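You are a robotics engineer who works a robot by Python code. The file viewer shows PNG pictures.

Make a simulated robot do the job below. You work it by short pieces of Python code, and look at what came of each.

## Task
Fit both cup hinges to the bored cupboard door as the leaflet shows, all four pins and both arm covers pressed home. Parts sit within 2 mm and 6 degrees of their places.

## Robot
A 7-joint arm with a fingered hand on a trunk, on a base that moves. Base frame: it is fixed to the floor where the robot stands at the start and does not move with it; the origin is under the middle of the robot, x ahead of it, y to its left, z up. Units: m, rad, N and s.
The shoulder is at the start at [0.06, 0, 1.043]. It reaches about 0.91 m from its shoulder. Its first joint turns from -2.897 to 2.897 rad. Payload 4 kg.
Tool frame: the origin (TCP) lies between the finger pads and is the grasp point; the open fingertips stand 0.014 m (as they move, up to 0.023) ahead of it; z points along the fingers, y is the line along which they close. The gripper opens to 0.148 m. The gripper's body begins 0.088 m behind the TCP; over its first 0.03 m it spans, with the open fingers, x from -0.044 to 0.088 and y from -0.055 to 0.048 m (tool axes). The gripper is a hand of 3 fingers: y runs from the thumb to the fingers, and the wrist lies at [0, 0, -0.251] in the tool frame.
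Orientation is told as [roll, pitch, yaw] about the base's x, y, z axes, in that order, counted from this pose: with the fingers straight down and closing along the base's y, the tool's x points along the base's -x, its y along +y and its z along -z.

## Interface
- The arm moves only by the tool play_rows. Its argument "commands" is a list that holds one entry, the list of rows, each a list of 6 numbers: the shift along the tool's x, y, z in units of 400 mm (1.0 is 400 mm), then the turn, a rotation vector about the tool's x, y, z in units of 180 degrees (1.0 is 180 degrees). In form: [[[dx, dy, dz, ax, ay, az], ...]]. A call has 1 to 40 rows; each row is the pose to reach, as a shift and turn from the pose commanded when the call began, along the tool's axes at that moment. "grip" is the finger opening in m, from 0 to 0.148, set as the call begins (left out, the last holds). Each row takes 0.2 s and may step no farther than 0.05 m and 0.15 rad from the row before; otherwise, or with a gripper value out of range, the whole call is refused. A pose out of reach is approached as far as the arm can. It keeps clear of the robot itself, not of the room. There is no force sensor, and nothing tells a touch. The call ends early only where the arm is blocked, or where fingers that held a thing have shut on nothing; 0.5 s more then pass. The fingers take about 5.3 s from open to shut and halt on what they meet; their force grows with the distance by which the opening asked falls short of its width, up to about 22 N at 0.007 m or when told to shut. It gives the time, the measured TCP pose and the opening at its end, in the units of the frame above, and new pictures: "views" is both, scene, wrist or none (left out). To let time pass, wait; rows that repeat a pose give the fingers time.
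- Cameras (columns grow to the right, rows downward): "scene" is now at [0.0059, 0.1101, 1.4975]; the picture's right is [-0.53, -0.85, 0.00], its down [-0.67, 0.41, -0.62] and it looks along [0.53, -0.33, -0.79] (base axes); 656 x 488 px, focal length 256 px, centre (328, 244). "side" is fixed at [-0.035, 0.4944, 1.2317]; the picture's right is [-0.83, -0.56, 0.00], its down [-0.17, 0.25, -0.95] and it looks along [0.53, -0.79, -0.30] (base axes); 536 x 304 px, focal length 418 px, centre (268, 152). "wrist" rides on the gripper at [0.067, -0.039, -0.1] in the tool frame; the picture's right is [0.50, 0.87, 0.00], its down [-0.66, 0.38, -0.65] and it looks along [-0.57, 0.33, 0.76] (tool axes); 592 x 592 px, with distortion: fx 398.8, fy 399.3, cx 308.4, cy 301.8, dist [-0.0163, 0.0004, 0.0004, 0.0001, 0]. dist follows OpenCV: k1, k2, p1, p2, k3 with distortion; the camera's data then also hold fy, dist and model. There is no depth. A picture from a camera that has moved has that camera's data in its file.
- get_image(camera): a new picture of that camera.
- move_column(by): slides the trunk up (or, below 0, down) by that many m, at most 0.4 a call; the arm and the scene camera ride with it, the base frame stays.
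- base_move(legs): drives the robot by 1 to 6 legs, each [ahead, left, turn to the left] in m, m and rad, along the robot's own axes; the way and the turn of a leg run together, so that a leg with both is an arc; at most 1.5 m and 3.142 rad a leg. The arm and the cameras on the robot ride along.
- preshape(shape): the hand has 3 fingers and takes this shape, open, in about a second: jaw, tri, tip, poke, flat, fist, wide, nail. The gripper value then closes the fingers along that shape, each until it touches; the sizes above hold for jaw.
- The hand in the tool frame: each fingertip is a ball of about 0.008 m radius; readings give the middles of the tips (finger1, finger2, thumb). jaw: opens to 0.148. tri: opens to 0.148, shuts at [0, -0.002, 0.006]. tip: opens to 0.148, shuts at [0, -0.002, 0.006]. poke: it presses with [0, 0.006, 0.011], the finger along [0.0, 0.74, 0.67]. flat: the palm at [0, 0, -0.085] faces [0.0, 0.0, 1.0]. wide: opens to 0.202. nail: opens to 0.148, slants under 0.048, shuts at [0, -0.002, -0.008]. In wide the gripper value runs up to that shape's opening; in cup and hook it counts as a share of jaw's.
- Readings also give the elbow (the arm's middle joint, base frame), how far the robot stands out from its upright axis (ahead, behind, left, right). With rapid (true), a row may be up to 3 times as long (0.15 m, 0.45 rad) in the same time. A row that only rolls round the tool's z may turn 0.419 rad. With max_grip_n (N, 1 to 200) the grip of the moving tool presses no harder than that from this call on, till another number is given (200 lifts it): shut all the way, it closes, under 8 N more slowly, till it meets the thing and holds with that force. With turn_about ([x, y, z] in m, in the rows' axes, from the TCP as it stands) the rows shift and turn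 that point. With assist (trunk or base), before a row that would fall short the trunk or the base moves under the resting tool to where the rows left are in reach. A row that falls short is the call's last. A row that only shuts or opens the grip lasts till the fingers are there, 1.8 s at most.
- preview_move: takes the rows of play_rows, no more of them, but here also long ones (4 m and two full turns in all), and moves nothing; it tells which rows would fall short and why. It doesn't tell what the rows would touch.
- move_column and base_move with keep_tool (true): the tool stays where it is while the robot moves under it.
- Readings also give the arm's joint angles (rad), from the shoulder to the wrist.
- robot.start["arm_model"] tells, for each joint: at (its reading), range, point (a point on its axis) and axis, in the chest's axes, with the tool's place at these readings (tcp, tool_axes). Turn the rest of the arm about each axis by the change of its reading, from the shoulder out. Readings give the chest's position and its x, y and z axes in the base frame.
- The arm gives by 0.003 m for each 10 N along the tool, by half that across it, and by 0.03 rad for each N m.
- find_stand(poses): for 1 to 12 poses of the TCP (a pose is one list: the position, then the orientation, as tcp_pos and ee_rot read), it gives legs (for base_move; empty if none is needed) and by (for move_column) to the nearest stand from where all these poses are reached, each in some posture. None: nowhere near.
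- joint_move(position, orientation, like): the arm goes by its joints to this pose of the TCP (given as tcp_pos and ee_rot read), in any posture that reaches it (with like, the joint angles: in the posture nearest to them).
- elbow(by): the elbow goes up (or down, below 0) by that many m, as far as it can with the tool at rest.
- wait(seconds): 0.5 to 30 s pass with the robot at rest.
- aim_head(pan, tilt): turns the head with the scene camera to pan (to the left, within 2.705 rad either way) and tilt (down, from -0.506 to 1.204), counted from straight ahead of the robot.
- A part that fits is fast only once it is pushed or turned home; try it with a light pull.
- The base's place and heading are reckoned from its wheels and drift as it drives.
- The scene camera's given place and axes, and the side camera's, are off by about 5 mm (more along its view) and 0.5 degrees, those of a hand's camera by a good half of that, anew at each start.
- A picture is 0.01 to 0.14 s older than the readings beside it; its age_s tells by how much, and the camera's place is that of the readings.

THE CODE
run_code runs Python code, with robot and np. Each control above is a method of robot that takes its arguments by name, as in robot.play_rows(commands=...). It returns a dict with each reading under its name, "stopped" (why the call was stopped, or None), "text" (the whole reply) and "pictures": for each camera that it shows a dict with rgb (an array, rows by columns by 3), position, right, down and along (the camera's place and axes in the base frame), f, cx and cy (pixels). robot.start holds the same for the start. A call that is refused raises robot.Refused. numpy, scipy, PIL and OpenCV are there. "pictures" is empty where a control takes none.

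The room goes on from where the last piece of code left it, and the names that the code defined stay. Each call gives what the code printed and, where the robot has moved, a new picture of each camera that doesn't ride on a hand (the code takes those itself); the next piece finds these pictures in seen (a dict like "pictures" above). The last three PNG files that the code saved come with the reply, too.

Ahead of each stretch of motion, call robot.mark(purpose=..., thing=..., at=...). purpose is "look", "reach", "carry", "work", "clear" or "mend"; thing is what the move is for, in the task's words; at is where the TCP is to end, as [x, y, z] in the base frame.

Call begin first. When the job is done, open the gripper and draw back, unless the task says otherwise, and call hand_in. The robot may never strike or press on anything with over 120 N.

Request:
begin()

```text
The code runs in /workdir/runs/start0.
t: 0.0
tcp_pos: [0.1398, -0.2866, 1.0907]
ee_rot: [0.0, -0.001, 0.001]
opening: 0.1481
shape: jaw
fingertips: [[0.0711, 0.0409, 0.0059], [-0.0714, 0.041, 0.0057], [0.0003, -0.0823, 0.0058]]
joint angles: [-0.127, -0.513, -1.009, 1.986, -0.431, 1.457, -2.337]
elbow: [-0.0827, -0.0469, 1.3441]
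trunk travel left (down, up): [-0.478, 0.112]
robot x, y, heading: [-0.001, -0.0006, -0.002]
stands out: [0.261, 0.285, 0.302, 0.377]
chest position: [0.0002, 0.0002, 1.0424]
chest axes: [[1.0, 0.0, 0.0001], [0.0, 1.0, 0.0], [-0.0001, 0.0, 1.0]]
head pan, tilt: [-0.553, 0.902]
at 0 s; pictures: scene, side
```

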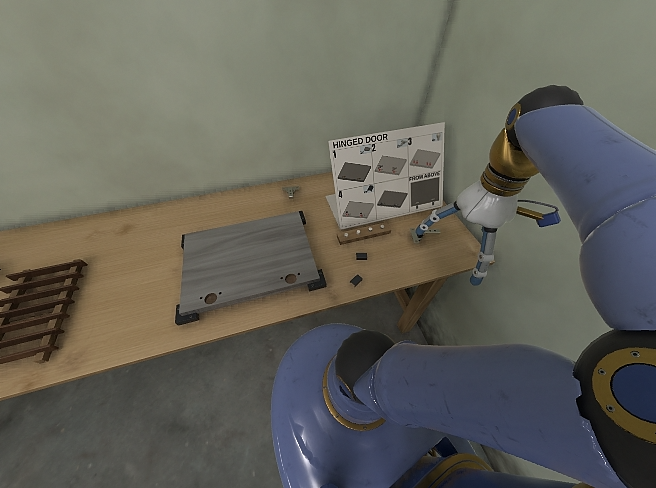

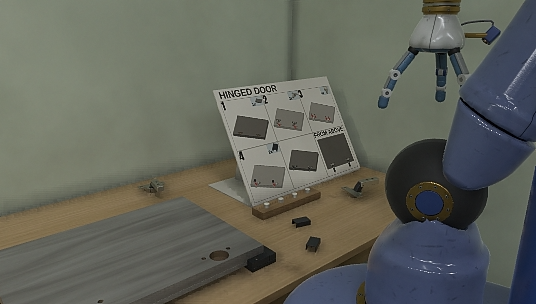

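```python
from PIL import Image
import cv2, os
print(robot.start.keys())
print(robot.start['arm_model'])
def save(im,name,box=None,s=1):
    a=im['rgb'] if isinstance(im,dict) else im
    I=Image.fromarray(np.asarray(a).astype(np.uint8))
    if box: I=I.crop(box)
    if s!=1: I=I.resize((int(I.width*s),int(I.height*s)),Image.LANCZOS)
    I.save(name)
P0={}
for c in ['scene','side','wrist']:
    r=robot.get_image(camera=c)
    P0[c]=r['pictures'][c]
    print({k:v for k,v in P0[c].items() if k!='rgb'})
save(P0['scene'],'a.png',(310,110,470,300),6)
save(P0['side'],'b.png',(200,60,400,270),5)
save(P0['wrist'],'c.png')
```

```text
dict_keys(['stopped', 'text', 't', 'tcp_pos', 'ee_rot', 'opening', 'shape', 'fingertips', 'joint angles', 'elbow', 'trunk travel left (down, up)', 'robot x, y, heading', 'stands out', 'chest position', 'chest axes', 'head pan, tilt', 'pictures', 'arm_model'])
{'at': [-0.12723, -0.5126, -1.0095, 1.98688, -0.4311, 1.45718, -2.33717], 'range': [[-2.86234, 2.86234], [-1.46608, 2.05949], [-2.56563, 2.56563], [0.03491, 2.56563], [-2.86234, 2.86234], [-2.00713, 2.00713], [-3.00197, 3.00197]], 'point': [[0.0601, 0.0, -0.1617], [0.0601, 0.0, 0.0002], [0.011, -0.0063, 0.0882], [-0.0829, -0.0495, 0.3031], [-0.0167, -0.1344, 0.3243], [0.1407, -0.2859, 0.2993], [0.1407, -0.2859, 0.2293]], 'axis': [[-0.0001, 0.0, -1.0], [-0.1269, 0.9919, 0.0], [-0.4864, -0.0622, 0.8715], [0.6643, 0.6216, 0.4151], [0.7157, -0.6891, -0.1135], [0.6936, 0.7204, 0.0], [-0.0001, 0.0, -1.0]], 'slides': [False, False, False, False, False, False, False], 'tcp': [0.1407, -0.2859, 0.0487], 'tool_axes': [[-1.0, 0.0, 0.0001], [0.0, 1.0, 0.0], [-0.0001, 0.0, -1.0]]}
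{'position': array([0.0059, 0.1101, 1.4975]), 'right': array([-0.5255, -0.8508,  0.    ]), 'down': array([-0.6679,  0.4126, -0.6194]), 'along': array([ 0.527 , -0.3255, -0.7851]), 'f': 255.9, 'cx': 328.0, 'cy': 244.0, 'age_s': 0.104}
{'position': array([-0.035 ,  0.4944,  1.2317]), 'right': array([-0.8295, -0.5586,  0.    ]), 'down': array([-0.1698,  0.2522, -0.9527]), 'along': array([ 0.5321, -0.7902, -0.304 ]), 'f': 417.6, 'cx': 268.0, 'cy': 152.0, 'age_s': 0.102}
{'position': array([ 0.0739, -0.3237,  1.1901]), 'right': array([-5.005e-01,  8.657e-01, -2.000e-04]), 'down': array([0.6552, 0.379 , 0.6535]), 'along': array([ 0.5659,  0.3269, -0.7569]), 'f': 398.8, 'cx': 308.4, 'cy': 301.8, 'fy': 399.3, 'dist': array([-0.0163,  0.0004,  0.0004,  0.0001,  0.    ]), 'model': 'radial', 'age_s': 0.108}
at 0 s; pictures: a.png, b.png, c.png
```

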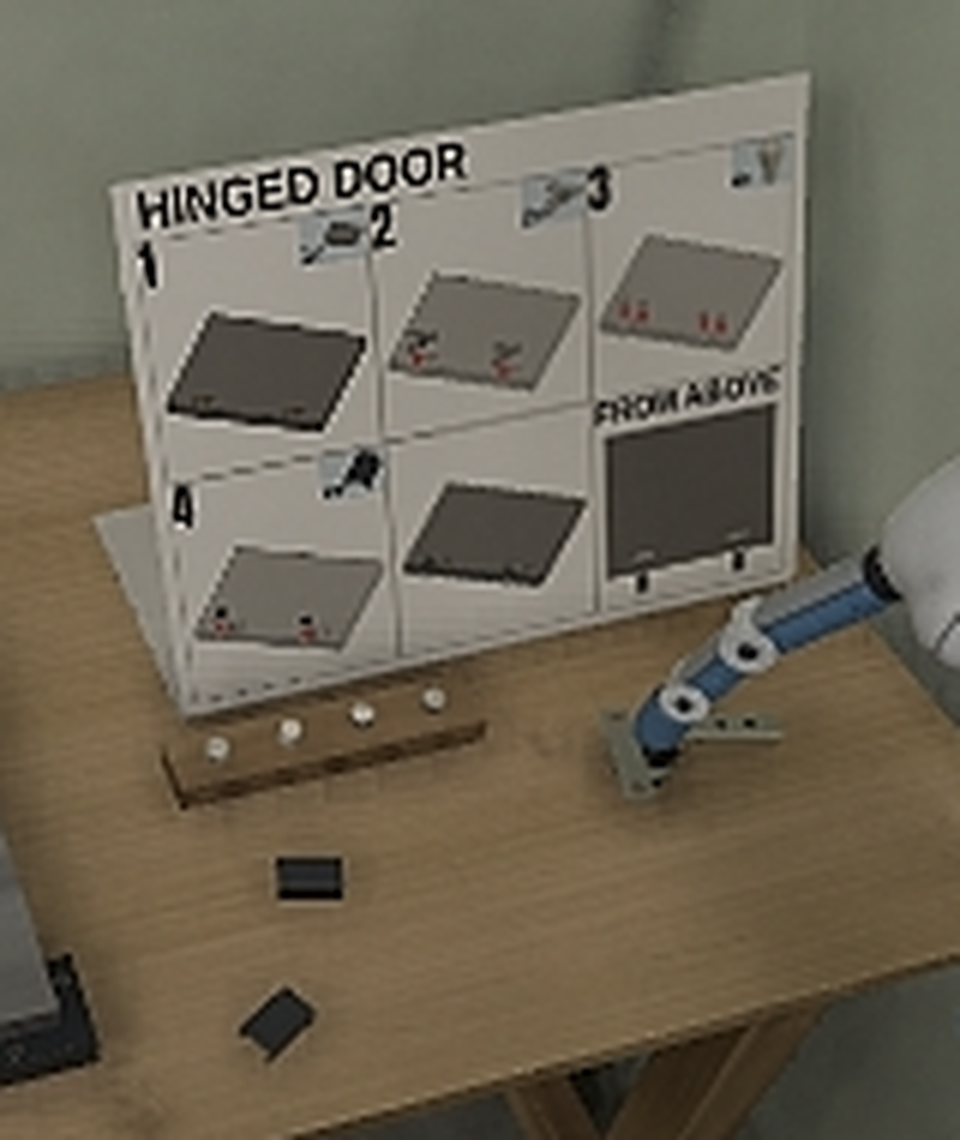

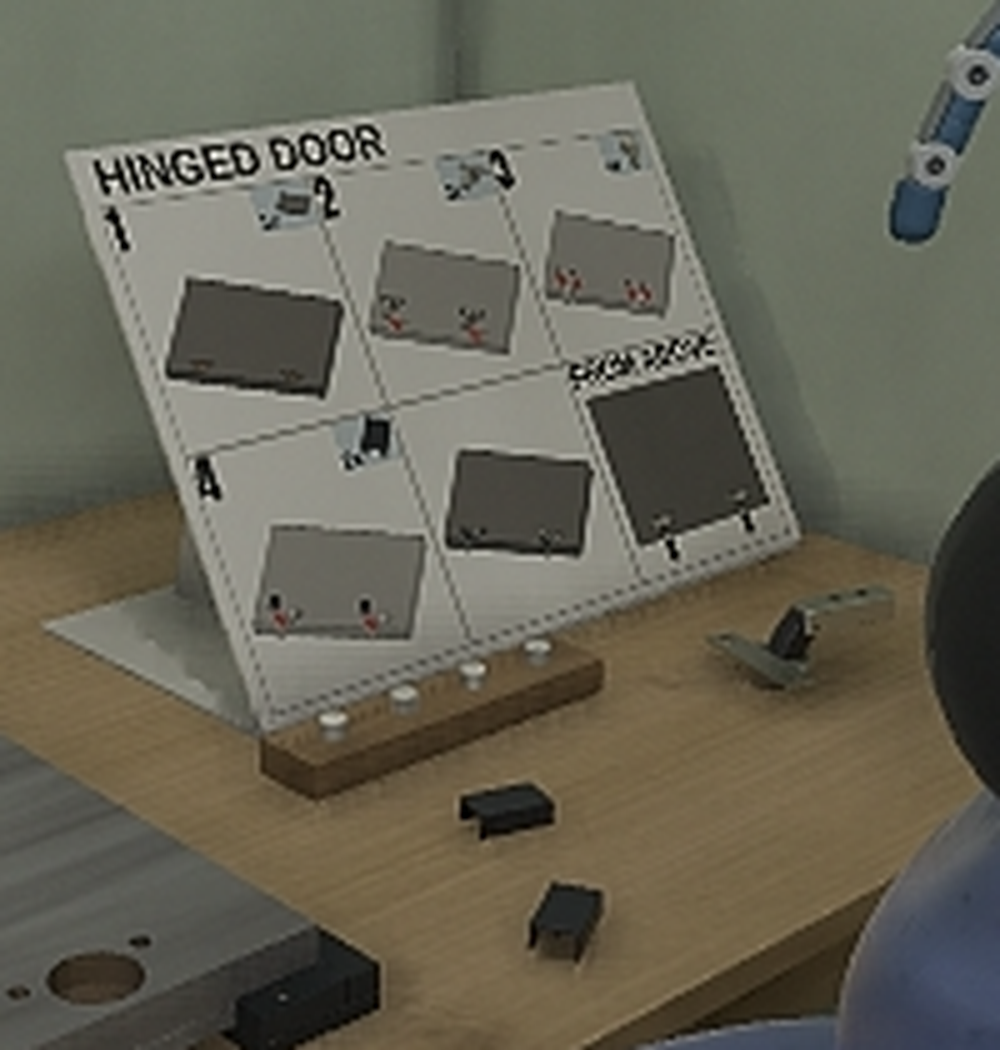

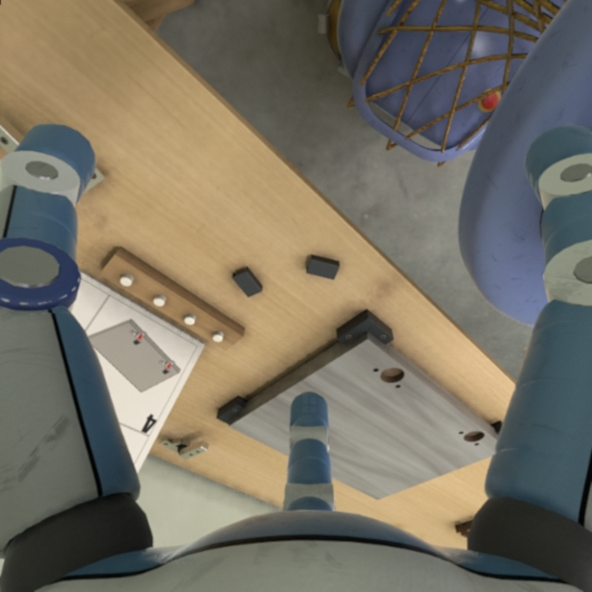

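```python
def avgimg(c,n=8):
    L=[robot.get_image(camera=c)['pictures'][c] for _ in range(n)]
    p=dict(L[-1]); p['rgb']=np.mean([np.asarray(l['rgb'],float) for l in L],0).round().astype(np.uint8)
    return p
A0={c:avgimg(c,6) for c in ['scene','side','wrist']}
save(A0['scene'],'a.png',(160,170,340,340),6)
save(A0['side'],'b.png',(70,160,330,304),5)
save(A0['wrist'],'c.png',(80,220,520,500),3)
```

```text
at 0 s; pictures: a.png, b.png, c.png
```

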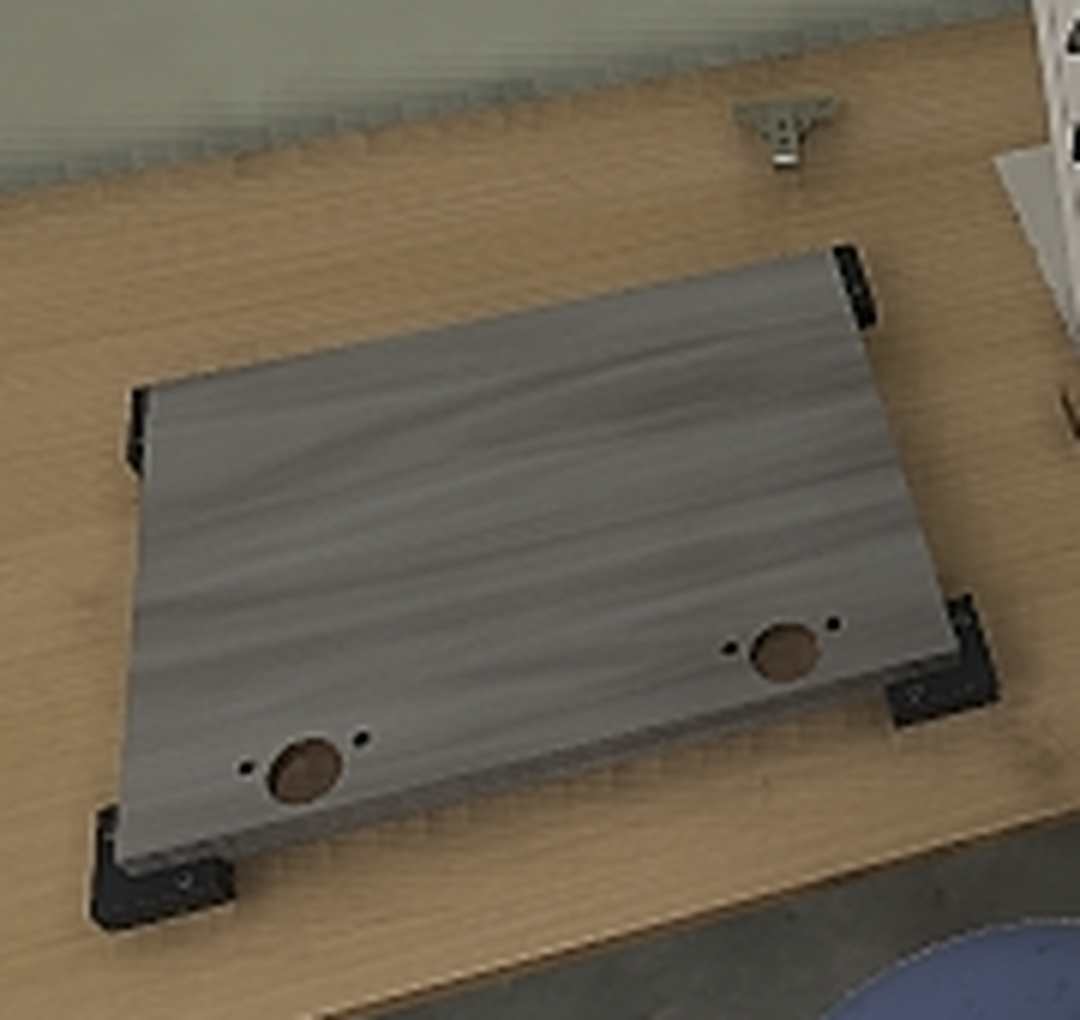

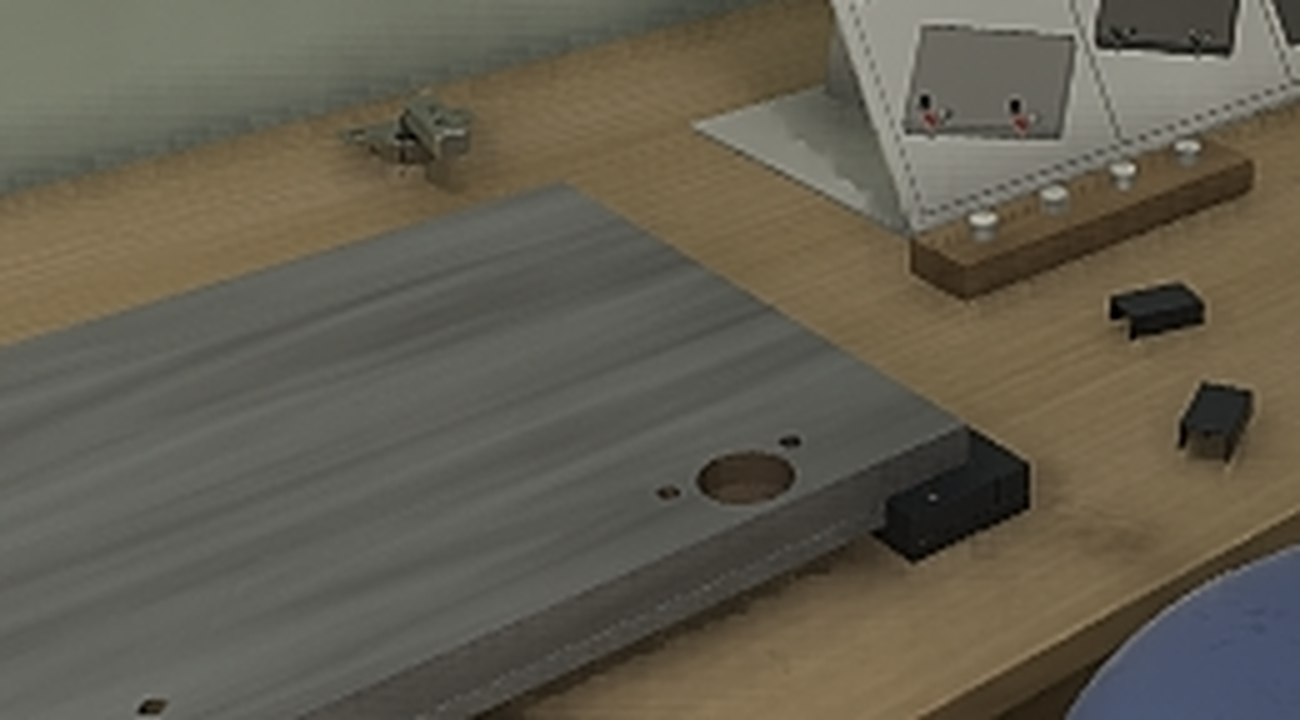

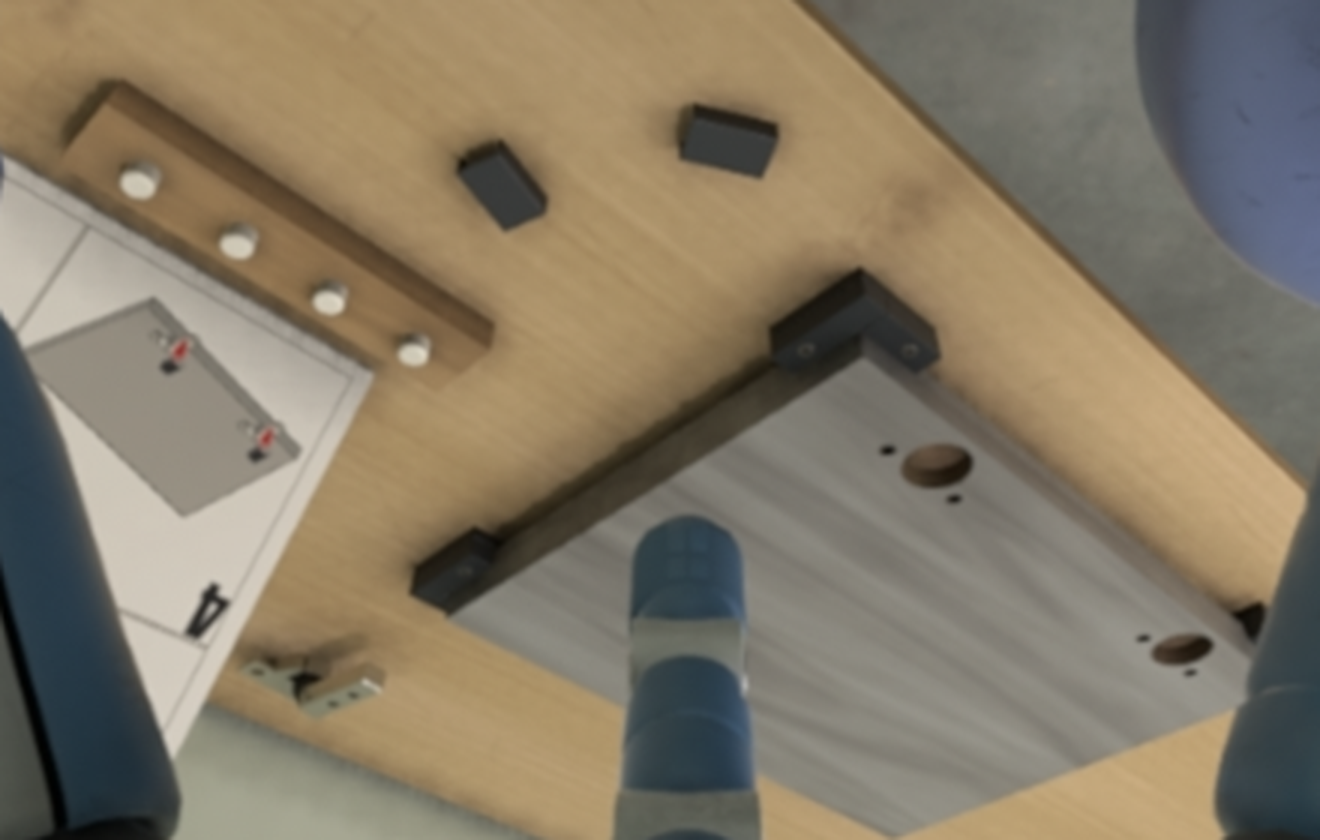

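```python
from scipy.spatial.transform import Rotation as Rot
from scipy.optimize import least_squares
np.set_printoptions(precision=4,suppress=True,linewidth=160)
def camR(p):
    R=np.array([p['right'],p['down'],p['along']]).T
    U,S,Vt=np.linalg.svd(R); return U@Vt
def Kd(p):
    return np.array([[p['f'],0,p['cx']],[0,p.get('fy',p['f']),p['cy']],[0,0,1.]]), np.array(p.get('dist',np.zeros(5)),float)
def ray(p,uv):
    K,d=Kd(p)
    x=cv2.undistortPoints(np.array([[uv]],float),K,d)[0,0]
    v=camR(p)@np.array([x[0],x[1],1]); return np.array(p['position'],float),v/np.linalg.norm(v)
def proj(p,X):
    K,d=Kd(p); X=np.atleast_2d(np.array(X,float))
    Xc=(X-p['position'])@camR(p)
    return cv2.projectPoints(Xc,np.zeros(3),np.zeros(3),K,d)[0][:,0]
def tri(obs):
    A=np.zeros((3,3));b=np.zeros(3)
    for p,uv in obs:
        o,v=ray(p,uv); M=np.eye(3)-np.outer(v,v); A+=M;b+=M@o
    X=np.linalg.solve(A,b)
    return X,[np.round(proj(p,X)[0]-uv,1) for p,uv in obs]
def onz(p,uv,z):
    o,v=ray(p,uv); return o+v*(z-o[2])/v[2]
sc=lambda x,y:(A0['scene'],np.array([160+x/6,170+y/6]))
sc2=lambda x,y:(A0['scene'],np.array([310+x/6,110+y/6]))
sd=lambda x,y:(A0['side'],np.array([70+x/5,160+y/5]))
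sd2=lambda x,y:(A0['side'],np.array([200+x/5,60+y/5]))
wr=lambda x,y:(A0['wrist'],np.array([80+x/3,220+y/3]))
F={
'boreR':[sc(784,652),sd(746,478),wr(937,465)],
'hR_r':[sc(833,624),sd(790,441),wr(887,450)],
'hR_l':[sc(730,649),sd(668,492),wr(954,499)],
'boreL':[sc(304,771),wr(1182,649)],
'hL_r':[sc(362,738),sd(152,707),wr(1143,638)],
'hL_l':[sc(246,768),wr(1190,673)],
'cNR':[sc(957,649),sd(966,426),wr(864,358)],
'cFR':[sc(829,249),sd(565,182),wr(448,616)],
'pin1':[sc2(217,746),sd(983,218),wr(413,351)],
'pin2':[sc2(290,730),sd(1054,193),wr(328,299)],
'pin3':[sc2(362,713),sd(1123,169),wr(237,243)],
'pin4':[sc2(434,697),sd(1187,146),wr(138,182)],
'cov1':[sc2(309,874),sd(1157,298),wr(503,190)],
'cov2':[sc2(278,1018),sd(1217,405),wr(727,146)],
'hingeA_end':[sc(786,157),sd(455,126),wr(374,683)],
'hingeB_end':[sc2(778,727),sd2(885,591)],
}
for k,o in F.items(): print(k,*tri(o))
```

```text
boreR [0.4004 0.0008 0.831 ] [array([-0.8,  0.1]), array([ 0.8, -0.6]), array([-0.6, -0.7])]
hR_r [ 0.4022 -0.027   0.8317] [array([-1.,  0.]), array([ 1.1, -0.6]), array([-0.7, -1. ])]
hR_l [0.4163 0.0234 0.8314] [array([-1. ,  0.1]), array([ 1.1, -0.6]), array([-0.7, -0.8])]
boreL [0.4598 0.2206 0.8326] [array([-0. , -0.1]), array([ 0.1, -0.1])]
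hL_r [0.4654 0.1956 0.8296] [array([-1.2,  0.2]), array([ 1.7, -0.5]), array([-0.8, -0.4])]
hL_l [0.4759 0.2435 0.8326] [array([-0. , -0.1]), array([ 0.1, -0.2])]
cNR [ 0.3563 -0.0728  0.8318] [array([-1. ,  0.1]), array([ 0.6, -1.2]), array([-0.6, -1.7])]
cFR [ 0.6386 -0.1488  0.8316] [array([-0.7,  0.7]), array([ 0.7, -0.2]), array([-1.5,  0.7])]
pin1 [ 0.4609 -0.2403  0.8244] [array([-1. ,  0.5]), array([ 1. , -0.5]), array([-1.7,  0. ])]
pin2 [ 0.449  -0.283   0.8244] [array([-1.1,  0.5]), array([ 1. , -0.5]), array([-1.7, -0.3])]
pin3 [ 0.4365 -0.3256  0.8252] [array([-1.1,  0.6]), array([ 0.7, -0.8]), array([-2. , -0.5])]
pin4 [ 0.4241 -0.3682  0.8258] [array([-1.3,  0.7]), array([ 0.8, -0.9]), array([-2.4, -0.9])]
cov1 [ 0.3684 -0.2398  0.8102] [array([-1. ,  0.2]), array([ 0.8, -0.7]), array([-1., -1.])]
cov2 [ 0.3036 -0.1729  0.8098] [array([-1. ,  0.1]), array([ 0.5, -1. ]), array([-0.6, -1.8])]
hingeA_end [ 0.7238 -0.1606  0.8354] [array([-1.1,  0.9]), array([1.4, 0.3]), array([-2.3,  1.8])]
hingeB_end [ 0.3018 -0.5271  0.8277] [array([-0.4, -0.3]), array([0.6, 0.2])]
at 0 s; pictures: none, as the robot has not moved
```

```python
S=A0['scene']
print('table edge',[onz(S,uv,0.80) for uv in [(0,397),(213,339),(340,304),(470,269)]])
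print('platform',[onz(S,uv,0.80) for uv in [(272,400),(280,360),(300,335),(325,324),(345,322),(365,330)]])
print('leaflet',tri([sc2(186,716),sd2(266,730),wr(374,372)]),tri([sc2(797,580),sd2(800,535)]),tri([sc2(808,72),sd2(632,82)]),tri([sc2(112,186),sd2(66,153)]))
print('hinge A flange',onz(*sc(735,110),0.813),onz(*sc(838,104),0.813), tri([sc(735,110),sd(340,137)]), tri([sc(838,104),wr(243,668)]))
print('hinge B flange',tri([sc2(612,712),sd2(712,637)]),tri([sc2(643,795),sd2(800,682)]))
save(A0['side'],'a.png',(330,165,390,210),16)
save(A0['side'],'b.png',(130,170,180,205),16)
save(A0['wrist'],'c.png',(150,420,220,470),14)
print(robot.find_stand(poses=[[0.745,-0.175,0.835,0,0,-0.5],[0.745,-0.175,0.90,0,0,-0.5],[0.32,-0.51,0.83,0,0,0.87],[0.43,0.23,0.86,0,0,-0.26],[0.37,0.01,0.86,0,0,-0.26],[0.30,-0.17,0.81,0,0,0]])['text'])
```

```text
table edge [array([0.4896, 0.7208, 0.8   ]), array([0.3599, 0.2544, 0.8   ]), array([ 0.2651, -0.0913,  0.8   ]), array([ 0.1462, -0.5146,  0.8   ])]
platform [array([0.1468, 0.1774, 0.8   ]), array([0.2171, 0.1239, 0.8   ]), array([0.2466, 0.0507, 0.8   ]), array([ 0.237 , -0.0228,  0.8   ]), array([ 0.2125, -0.0734,  0.8   ]), array([ 0.165 , -0.1075,  0.8   ])]
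leaflet (array([ 0.5036, -0.2469,  0.805 ]), [array([-1.3,  0.6]), array([ 1.2, -0.6]), array([-1.9, -0.2])]) (array([ 0.4003, -0.6616,  0.7988]), [array([-0.7, -0.5]), array([1.1, 0.3])]) (array([ 0.5506, -0.7061,  1.0585]), [array([-0.3, -0.2]), array([0.4, 0.2])]) (array([ 0.6589, -0.2938,  1.0593]), [array([-0.5, -0.5]), array([0.7, 0.5])])
hinge A flange [ 0.8119 -0.1677  0.813 ] [ 0.7804 -0.2308  0.813 ] (array([ 0.8312, -0.1725,  0.7997]), [array([-0.5, -0.4]), array([0.9, 0.5])]) (array([ 0.7699, -0.2257,  0.8202]), [array([-0.1,  0.4]), array([-0.8,  0.8])])
hinge B flange (array([ 0.3755, -0.4753,  0.8017]), [array([-0.5, -0.4]), array([0.9, 0.3])]) (array([ 0.316 , -0.4457,  0.8018]), [array([-0.1, -0.1]), array([0.2, 0.1])])
legs: [[0.3, -0.075, 0.0]]
by: -0.3
at 0 s; pictures: scene, side, a.png, b.png, c.png
```

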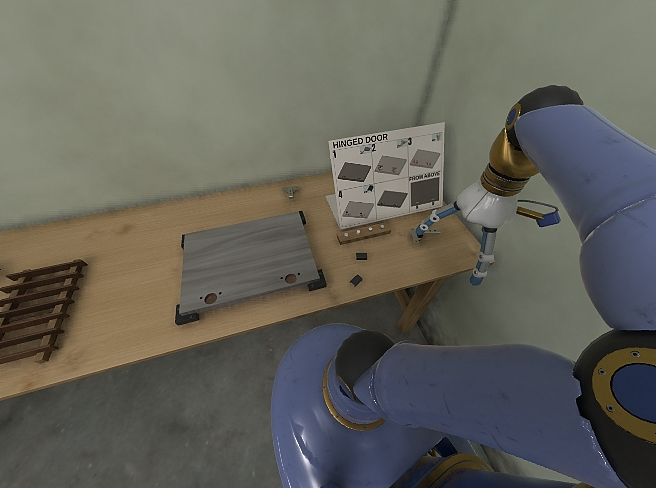

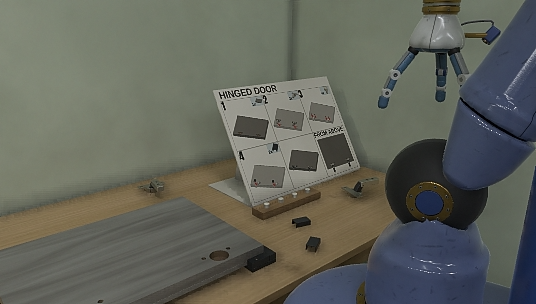

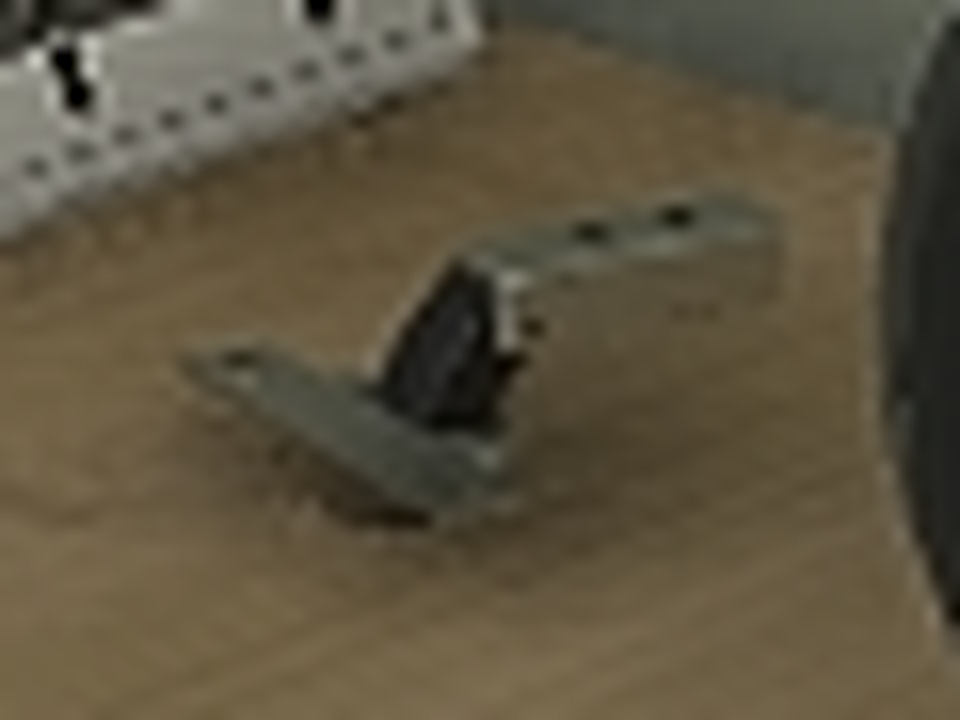

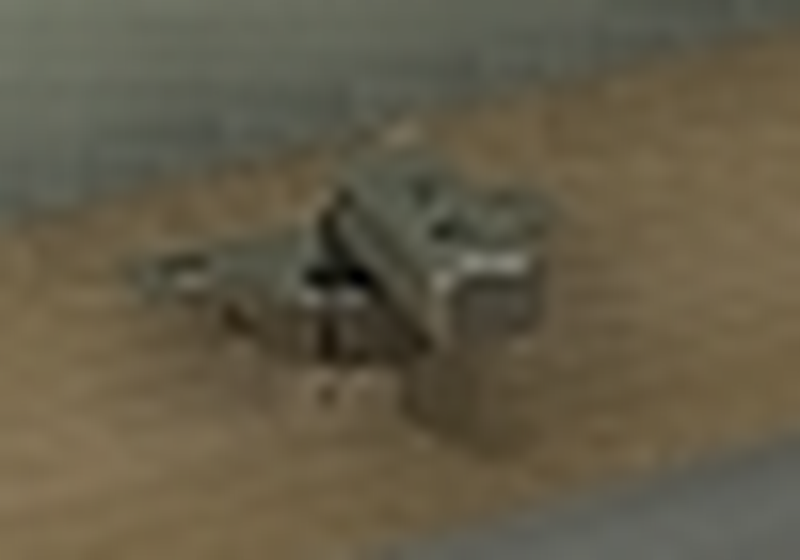

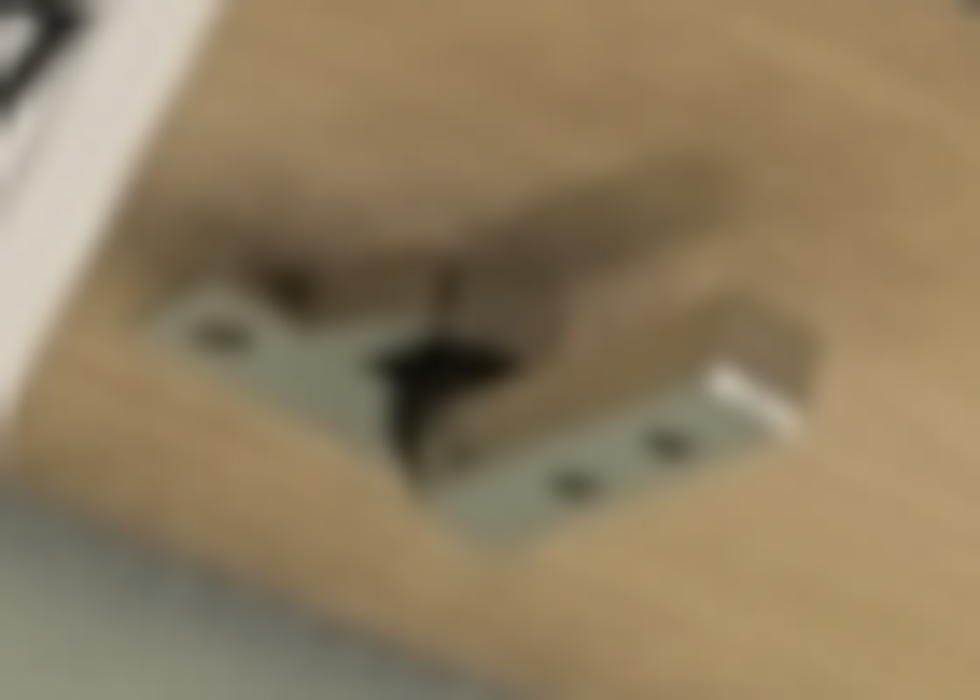

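```python
AM=robot.start['arm_model']; CH=np.array(robot.start['chest position'])
def fk(q,ch=None,full=False):
    ch=CH if ch is None else ch
    R=np.eye(3);t=np.zeros(3);pts=[]
    for i in range(7):
        a=np.array(AM['axis'][i]);a=a/np.linalg.norm(a);p=np.array(AM['point'][i])
        pts.append(R@p+t+ch)
        Ri=Rot.from_rotvec(a*(q[i]-AM['at'][i])).as_matrix()
        t=t+R@(p-Ri@p);R=R@Ri
    P=R@np.array(AM['tcp'])+t+ch; RR=R@np.array(AM['tool_axes']).T
    return (P,RR,pts) if full else (P,RR)
R0=np.diag([-1.,1,-1])
def RPY(r): return Rot.from_euler('xyz',r).as_matrix()@R0
def Yaw(d): return RPY([0,0,np.radians(d)])
for p in [[0.745,-0.175,0.835,0,0,-0.5],[0.745,-0.175,0.90,0,0,-0.5],[0.32,-0.51,0.83,0,0,0.87],[0.43,0.23,0.86,0,0,-0.26],[0.37,0.01,0.86,0,0,-0.26],[0.30,-0.17,0.81,0,0,0]]:
    r=robot.find_stand(poses=[p]); print(p,r['text'].replace('\n',' '))
q=np.array(AM['at']); q[3]=0.035
_,_,pts=fk(q,full=True); print(np.linalg.norm(pts[5]-pts[1]))
for a in [0.1,0.2,0.3,0.4,0.5]:
    q[3]=a;_,_,pts=fk(q,full=True); print(a,np.linalg.norm(pts[5]-pts[1]))
save(A0['side'],'a.png',(260,120,536,304),4)
save(A0['scene'],'b.png',(240,280,560,488),3.5)
save(A0['wrist'],'c.png',(290,0,592,360),3)
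```

```text
[0.745, -0.175, 0.835, 0, 0, -0.5] legs: [[0.225, 0.0, 0.0]] by: 0.1
[0.745, -0.175, 0.9, 0, 0, -0.5] legs: [[0.225, 0.0, 0.0]] by: 0.1
[0.32, -0.51, 0.83, 0, 0, 0.87] legs: [[0.0, -0.075, 0.0]] by: 0.0
[0.43, 0.23, 0.86, 0, 0, -0.26] legs: [] by: 0.0
[0.37, 0.01, 0.86, 0, 0, -0.26] legs: [] by: 0.0
[0.3, -0.17, 0.81, 0, 0, 0] legs: [] by: 0.0
0.6611639263625358
0.1 0.662811428732003
0.2 0.6639792808815965
0.3 0.6634881849625045
0.4 0.6613393699152469
0.5 0.657538213082371
at 0 s; pictures: scene, side, a.png, b.png, c.png
```

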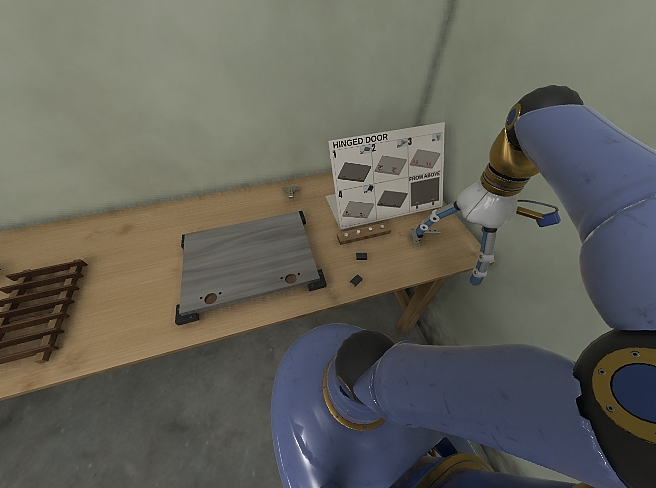

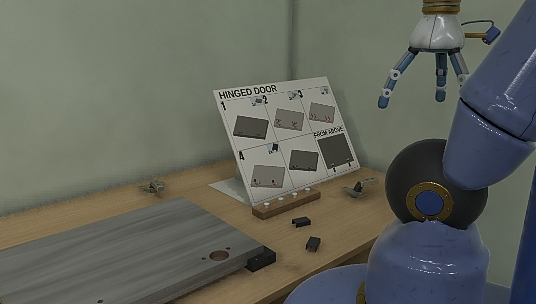

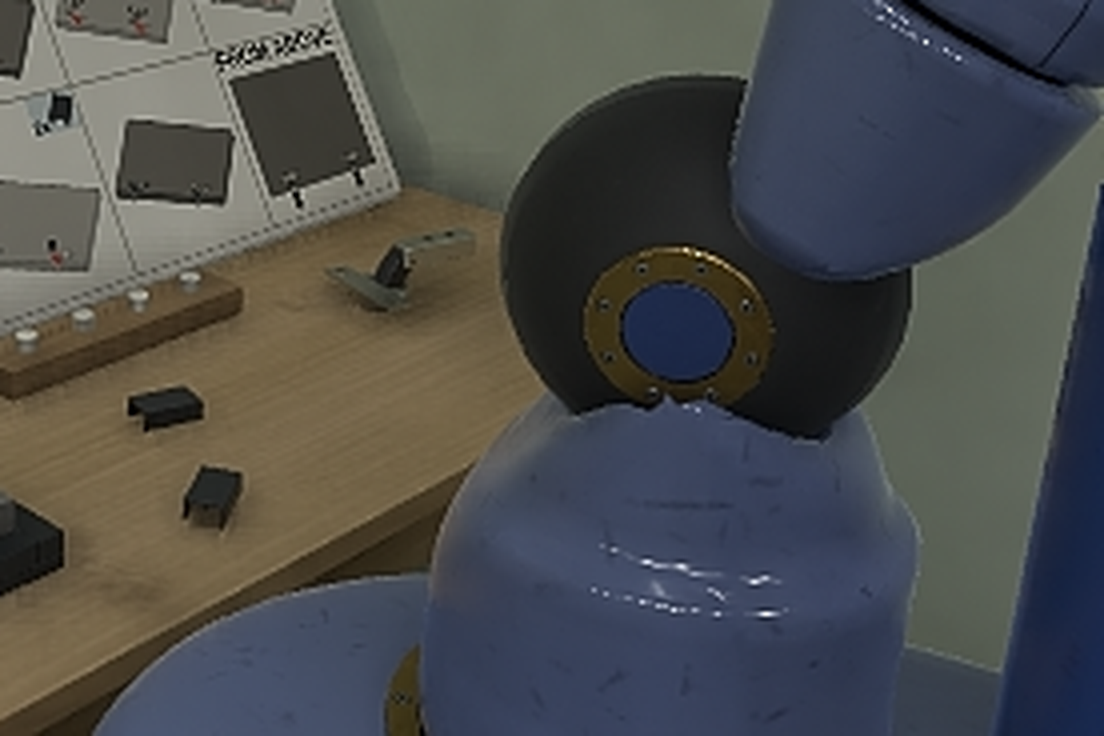

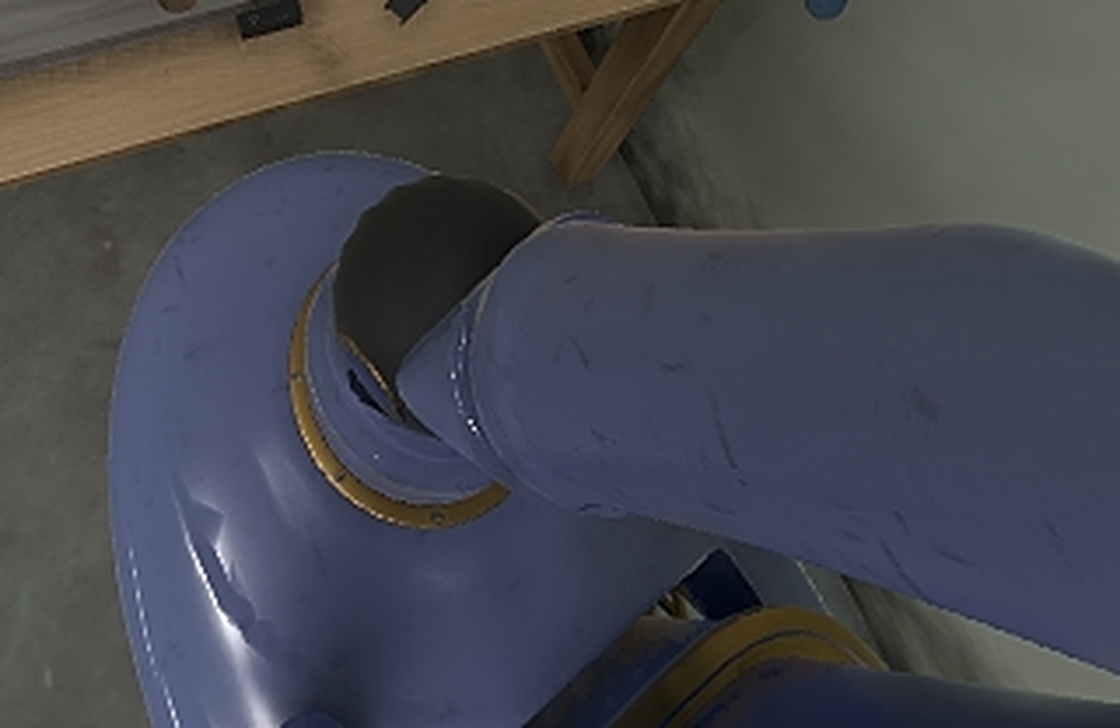

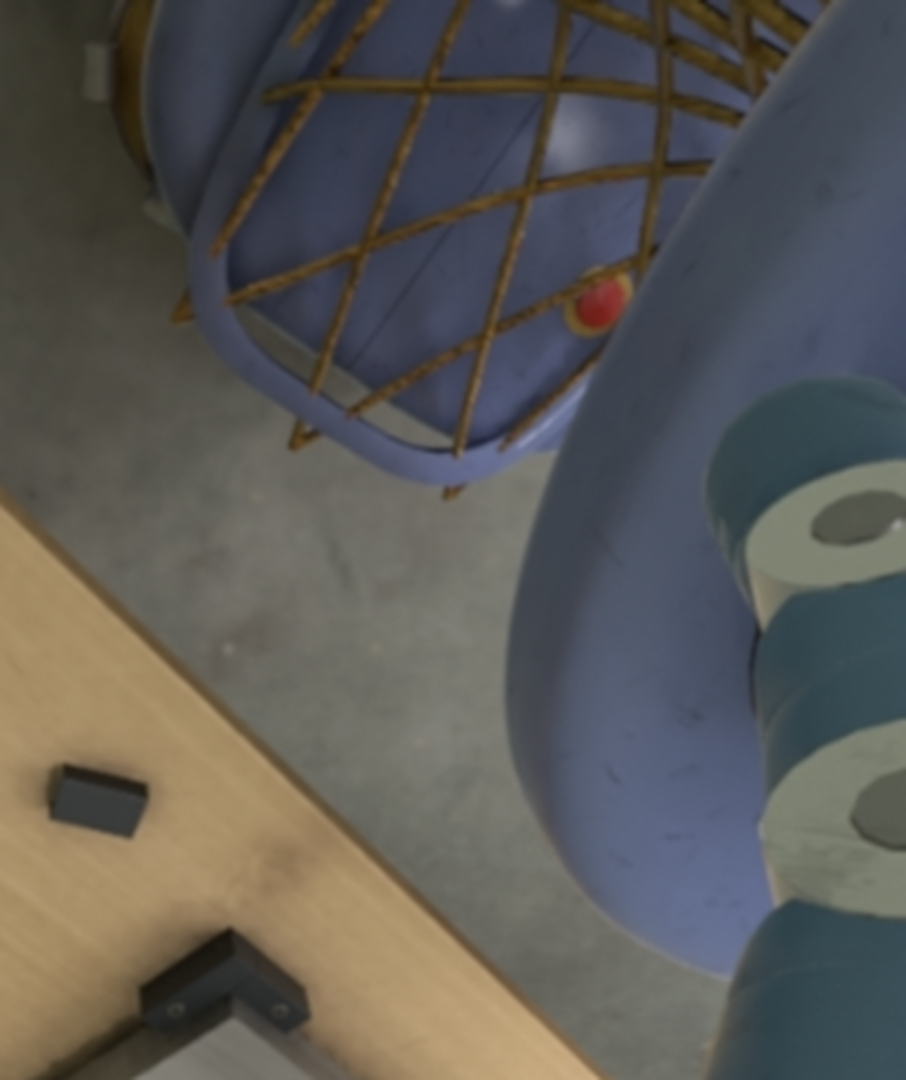

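```python
W=A0['wrist']
for uv in [(566,0),(520,62),(487,120),(466,180),(459,225),(464,262),(490,303),(530,325)]:
    o,v=ray(W,uv); print(uv,[ (o+v*(y-o[1])/v[1]).round(3) for y in (-0.12,-0.06,0.0)])
for z in (0.85,0.87): print([onz(S,uv,z).round(3) for uv in [(272,400),(280,360),(300,335),(325,324),(345,322),(365,330)]])
cur={'p':np.array(robot.start['tcp_pos']),'R':RPY(robot.start['ee_rot'])}
def row(p,R,p0=None,Rb=None):
    p0=cur['p'] if p0 is None else p0; Rb=cur['R'] if Rb is None else Rb
    return [float(x) for x in np.r_[Rb.T@(np.array(p)-p0)/0.4, Rot.from_matrix(Rb.T@R).as_rotvec()/np.pi]]
for pts in [[([0.30,-0.50,0.93],50),([0.32,-0.51,0.83],50)],[([0.45,-0.2,0.93],-30),([0.60,-0.15,0.9],-30),([0.65,-0.15,0.835],-30),([0.68,-0.16,0.835],-30),([0.70,-0.16,0.835],-30),([0.745,-0.175,0.835],-30)]]:
    r=robot.preview_move(commands=[[row(p,Yaw(y)) for p,y in pts]]); print(r['text']); 
```

```text
(566, 0) [array([-0.016, -0.12 ,  0.765]), array([-0.043, -0.06 ,  0.64 ]), array([-0.069,  0.   ,  0.515])]
(520, 62) [array([ 0.037, -0.12 ,  0.771]), array([ 0.027, -0.06 ,  0.648]), array([0.016, 0.   , 0.524])]
(487, 120) [array([ 0.089, -0.12 ,  0.794]), array([ 0.093, -0.06 ,  0.677]), array([0.098, 0.   , 0.561])]
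(466, 180) [array([ 0.135, -0.12 ,  0.838]), array([ 0.153, -0.06 ,  0.735]), array([0.171, 0.   , 0.631])]
(459, 225) [array([ 0.161, -0.12 ,  0.881]), array([ 0.187, -0.06 ,  0.79 ]), array([0.213, 0.   , 0.699])]
(464, 262) [array([ 0.173, -0.12 ,  0.923]), array([ 0.202, -0.06 ,  0.845]), array([0.231, 0.   , 0.766])]
(490, 303) [array([ 0.169, -0.12 ,  0.978]), array([ 0.197, -0.06 ,  0.915]), array([0.226, 0.   , 0.852])]
(530, 325) [array([ 0.153, -0.12 ,  1.014]), array([ 0.177, -0.06 ,  0.962]), array([0.2  , 0.   , 0.911])]
[array([0.137, 0.173, 0.85 ]), array([0.202, 0.123, 0.85 ]), array([0.229, 0.055, 0.85 ]), array([ 0.22 , -0.013,  0.85 ]), array([ 0.198, -0.06 ,  0.85 ]), array([ 0.154, -0.092,  0.85 ])]
[array([0.133, 0.171, 0.87 ]), array([0.196, 0.123, 0.87 ]), array([0.222, 0.057, 0.87 ]), array([ 0.214, -0.009,  0.87 ]), array([ 0.192, -0.055,  0.87 ]), array([ 0.149, -0.086,  0.87 ])]
every row is in reach
fingertips at the last pose, as now bent (base frame): [[0.243, -0.537, 0.824], [0.335, -0.429, 0.824], [0.383, -0.562, 0.824]]
would fall short: row 6 (row 6: the arm is stretched; short by 0.042 m and 0.0 rad; no clear posture reaches the last pose from here; it does with the base 0.1 m ahead and 0.0 to the left; it does with the tool turned by [0.14, -0.506, 0.0] rad about the base axes; with assist the robot looks for a place from which the rows are in reach)
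fingertips at the last pose, as now bent (base frame): [[0.705, -0.104, 0.829], [0.828, -0.175, 0.829], [0.705, -0.246, 0.829]]
at 0 s; pictures: scene, side
```

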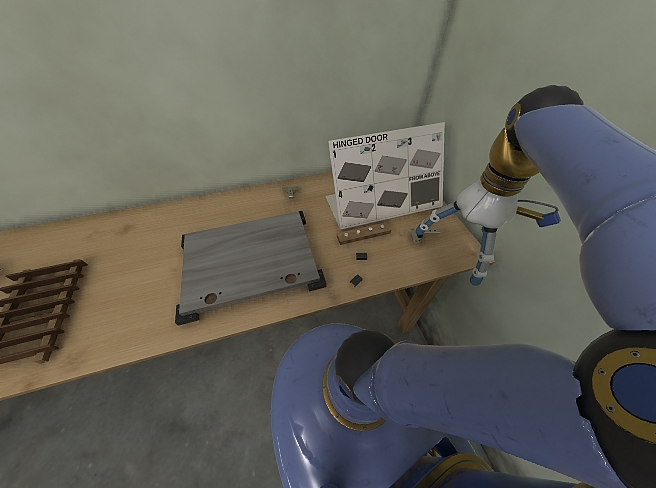

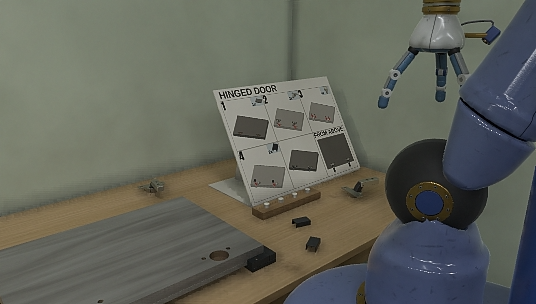

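```python
robot.mark(purpose="reach",thing="cup hinge (far one)",at=[0.75,-0.175,0.836])
r=robot.move_column(by=0.08); print(r['text'])
r=robot.base_move(legs=[[0.085,0,0]]); print(r['text'])
last=r
W1=avgimg('wrist',4); print({k:v for k,v in W1.items() if k!='rgb'})
save(W1,'a.png',None,1.6)
```

```text
t: 1.5
tcp_pos: [0.1391, -0.2852, 1.1711]
ee_rot: [0.0, -0.001, 0.001]
opening: 0.1481
shape: jaw
fingertips: [[0.0711, 0.0409, 0.0059], [-0.0714, 0.041, 0.0057], [0.0003, -0.0823, 0.0058]]
joint angles: [-0.126, -0.513, -1.009, 1.988, -0.431, 1.457, -2.339]
elbow: [-0.0866, -0.0495, 1.4289]
trunk travel left (down, up): [-0.558, 0.032]
robot x, y, heading: [-0.001, -0.0006, -0.002]
stands out: [0.261, 0.285, 0.302, 0.377]
chest position: [0.0003, 0.0007, 1.1224]
chest axes: [[1.0, 0.0, 0.0001], [0.0, 1.0, 0.0], [-0.0001, 0.0, 1.0]]
head pan, tilt: [-0.553, 0.902]
t: 2.8
tcp_pos: [0.2245, -0.2866, 1.171]
ee_rot: [0.0, -0.001, -0.001]
opening: 0.1481
shape: jaw
fingertips: [[0.0711, 0.0409, 0.0059], [-0.0714, 0.041, 0.0057], [0.0003, -0.0823, 0.0058]]
joint angles: [-0.126, -0.513, -1.009, 1.988, -0.431, 1.457, -2.339]
elbow: [0.0005, -0.0482, 1.4258]
trunk travel left (down, up): [-0.557, 0.033]
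robot x, y, heading: [0.084, -0.0023, -0.003]
stands out: [0.261, 0.323, 0.302, 0.377]
chest position: [0.0839, 0.0003, 1.1219]
chest axes: [[1.0, -0.0012, 0.0006], [0.0012, 1.0, 0.0], [-0.0006, 0.0, 1.0]]
head pan, tilt: [-0.553, 0.902]
{'position': array([ 0.1568, -0.3241,  1.2712]), 'right': array([-0.4992,  0.8665,  0.0003]), 'down': array([0.6552, 0.3773, 0.6544]), 'along': array([ 0.5669,  0.327 , -0.7561]), 'f': 398.8, 'cx': 308.4, 'cy': 301.8, 'fy': 399.3, 'dist': array([-0.0163,  0.0004,  0.0004,  0.0001,  0.    ]), 'model': 'radial', 'age_s': 0.122}
at 3 s; pictures: scene, side, a.png
```

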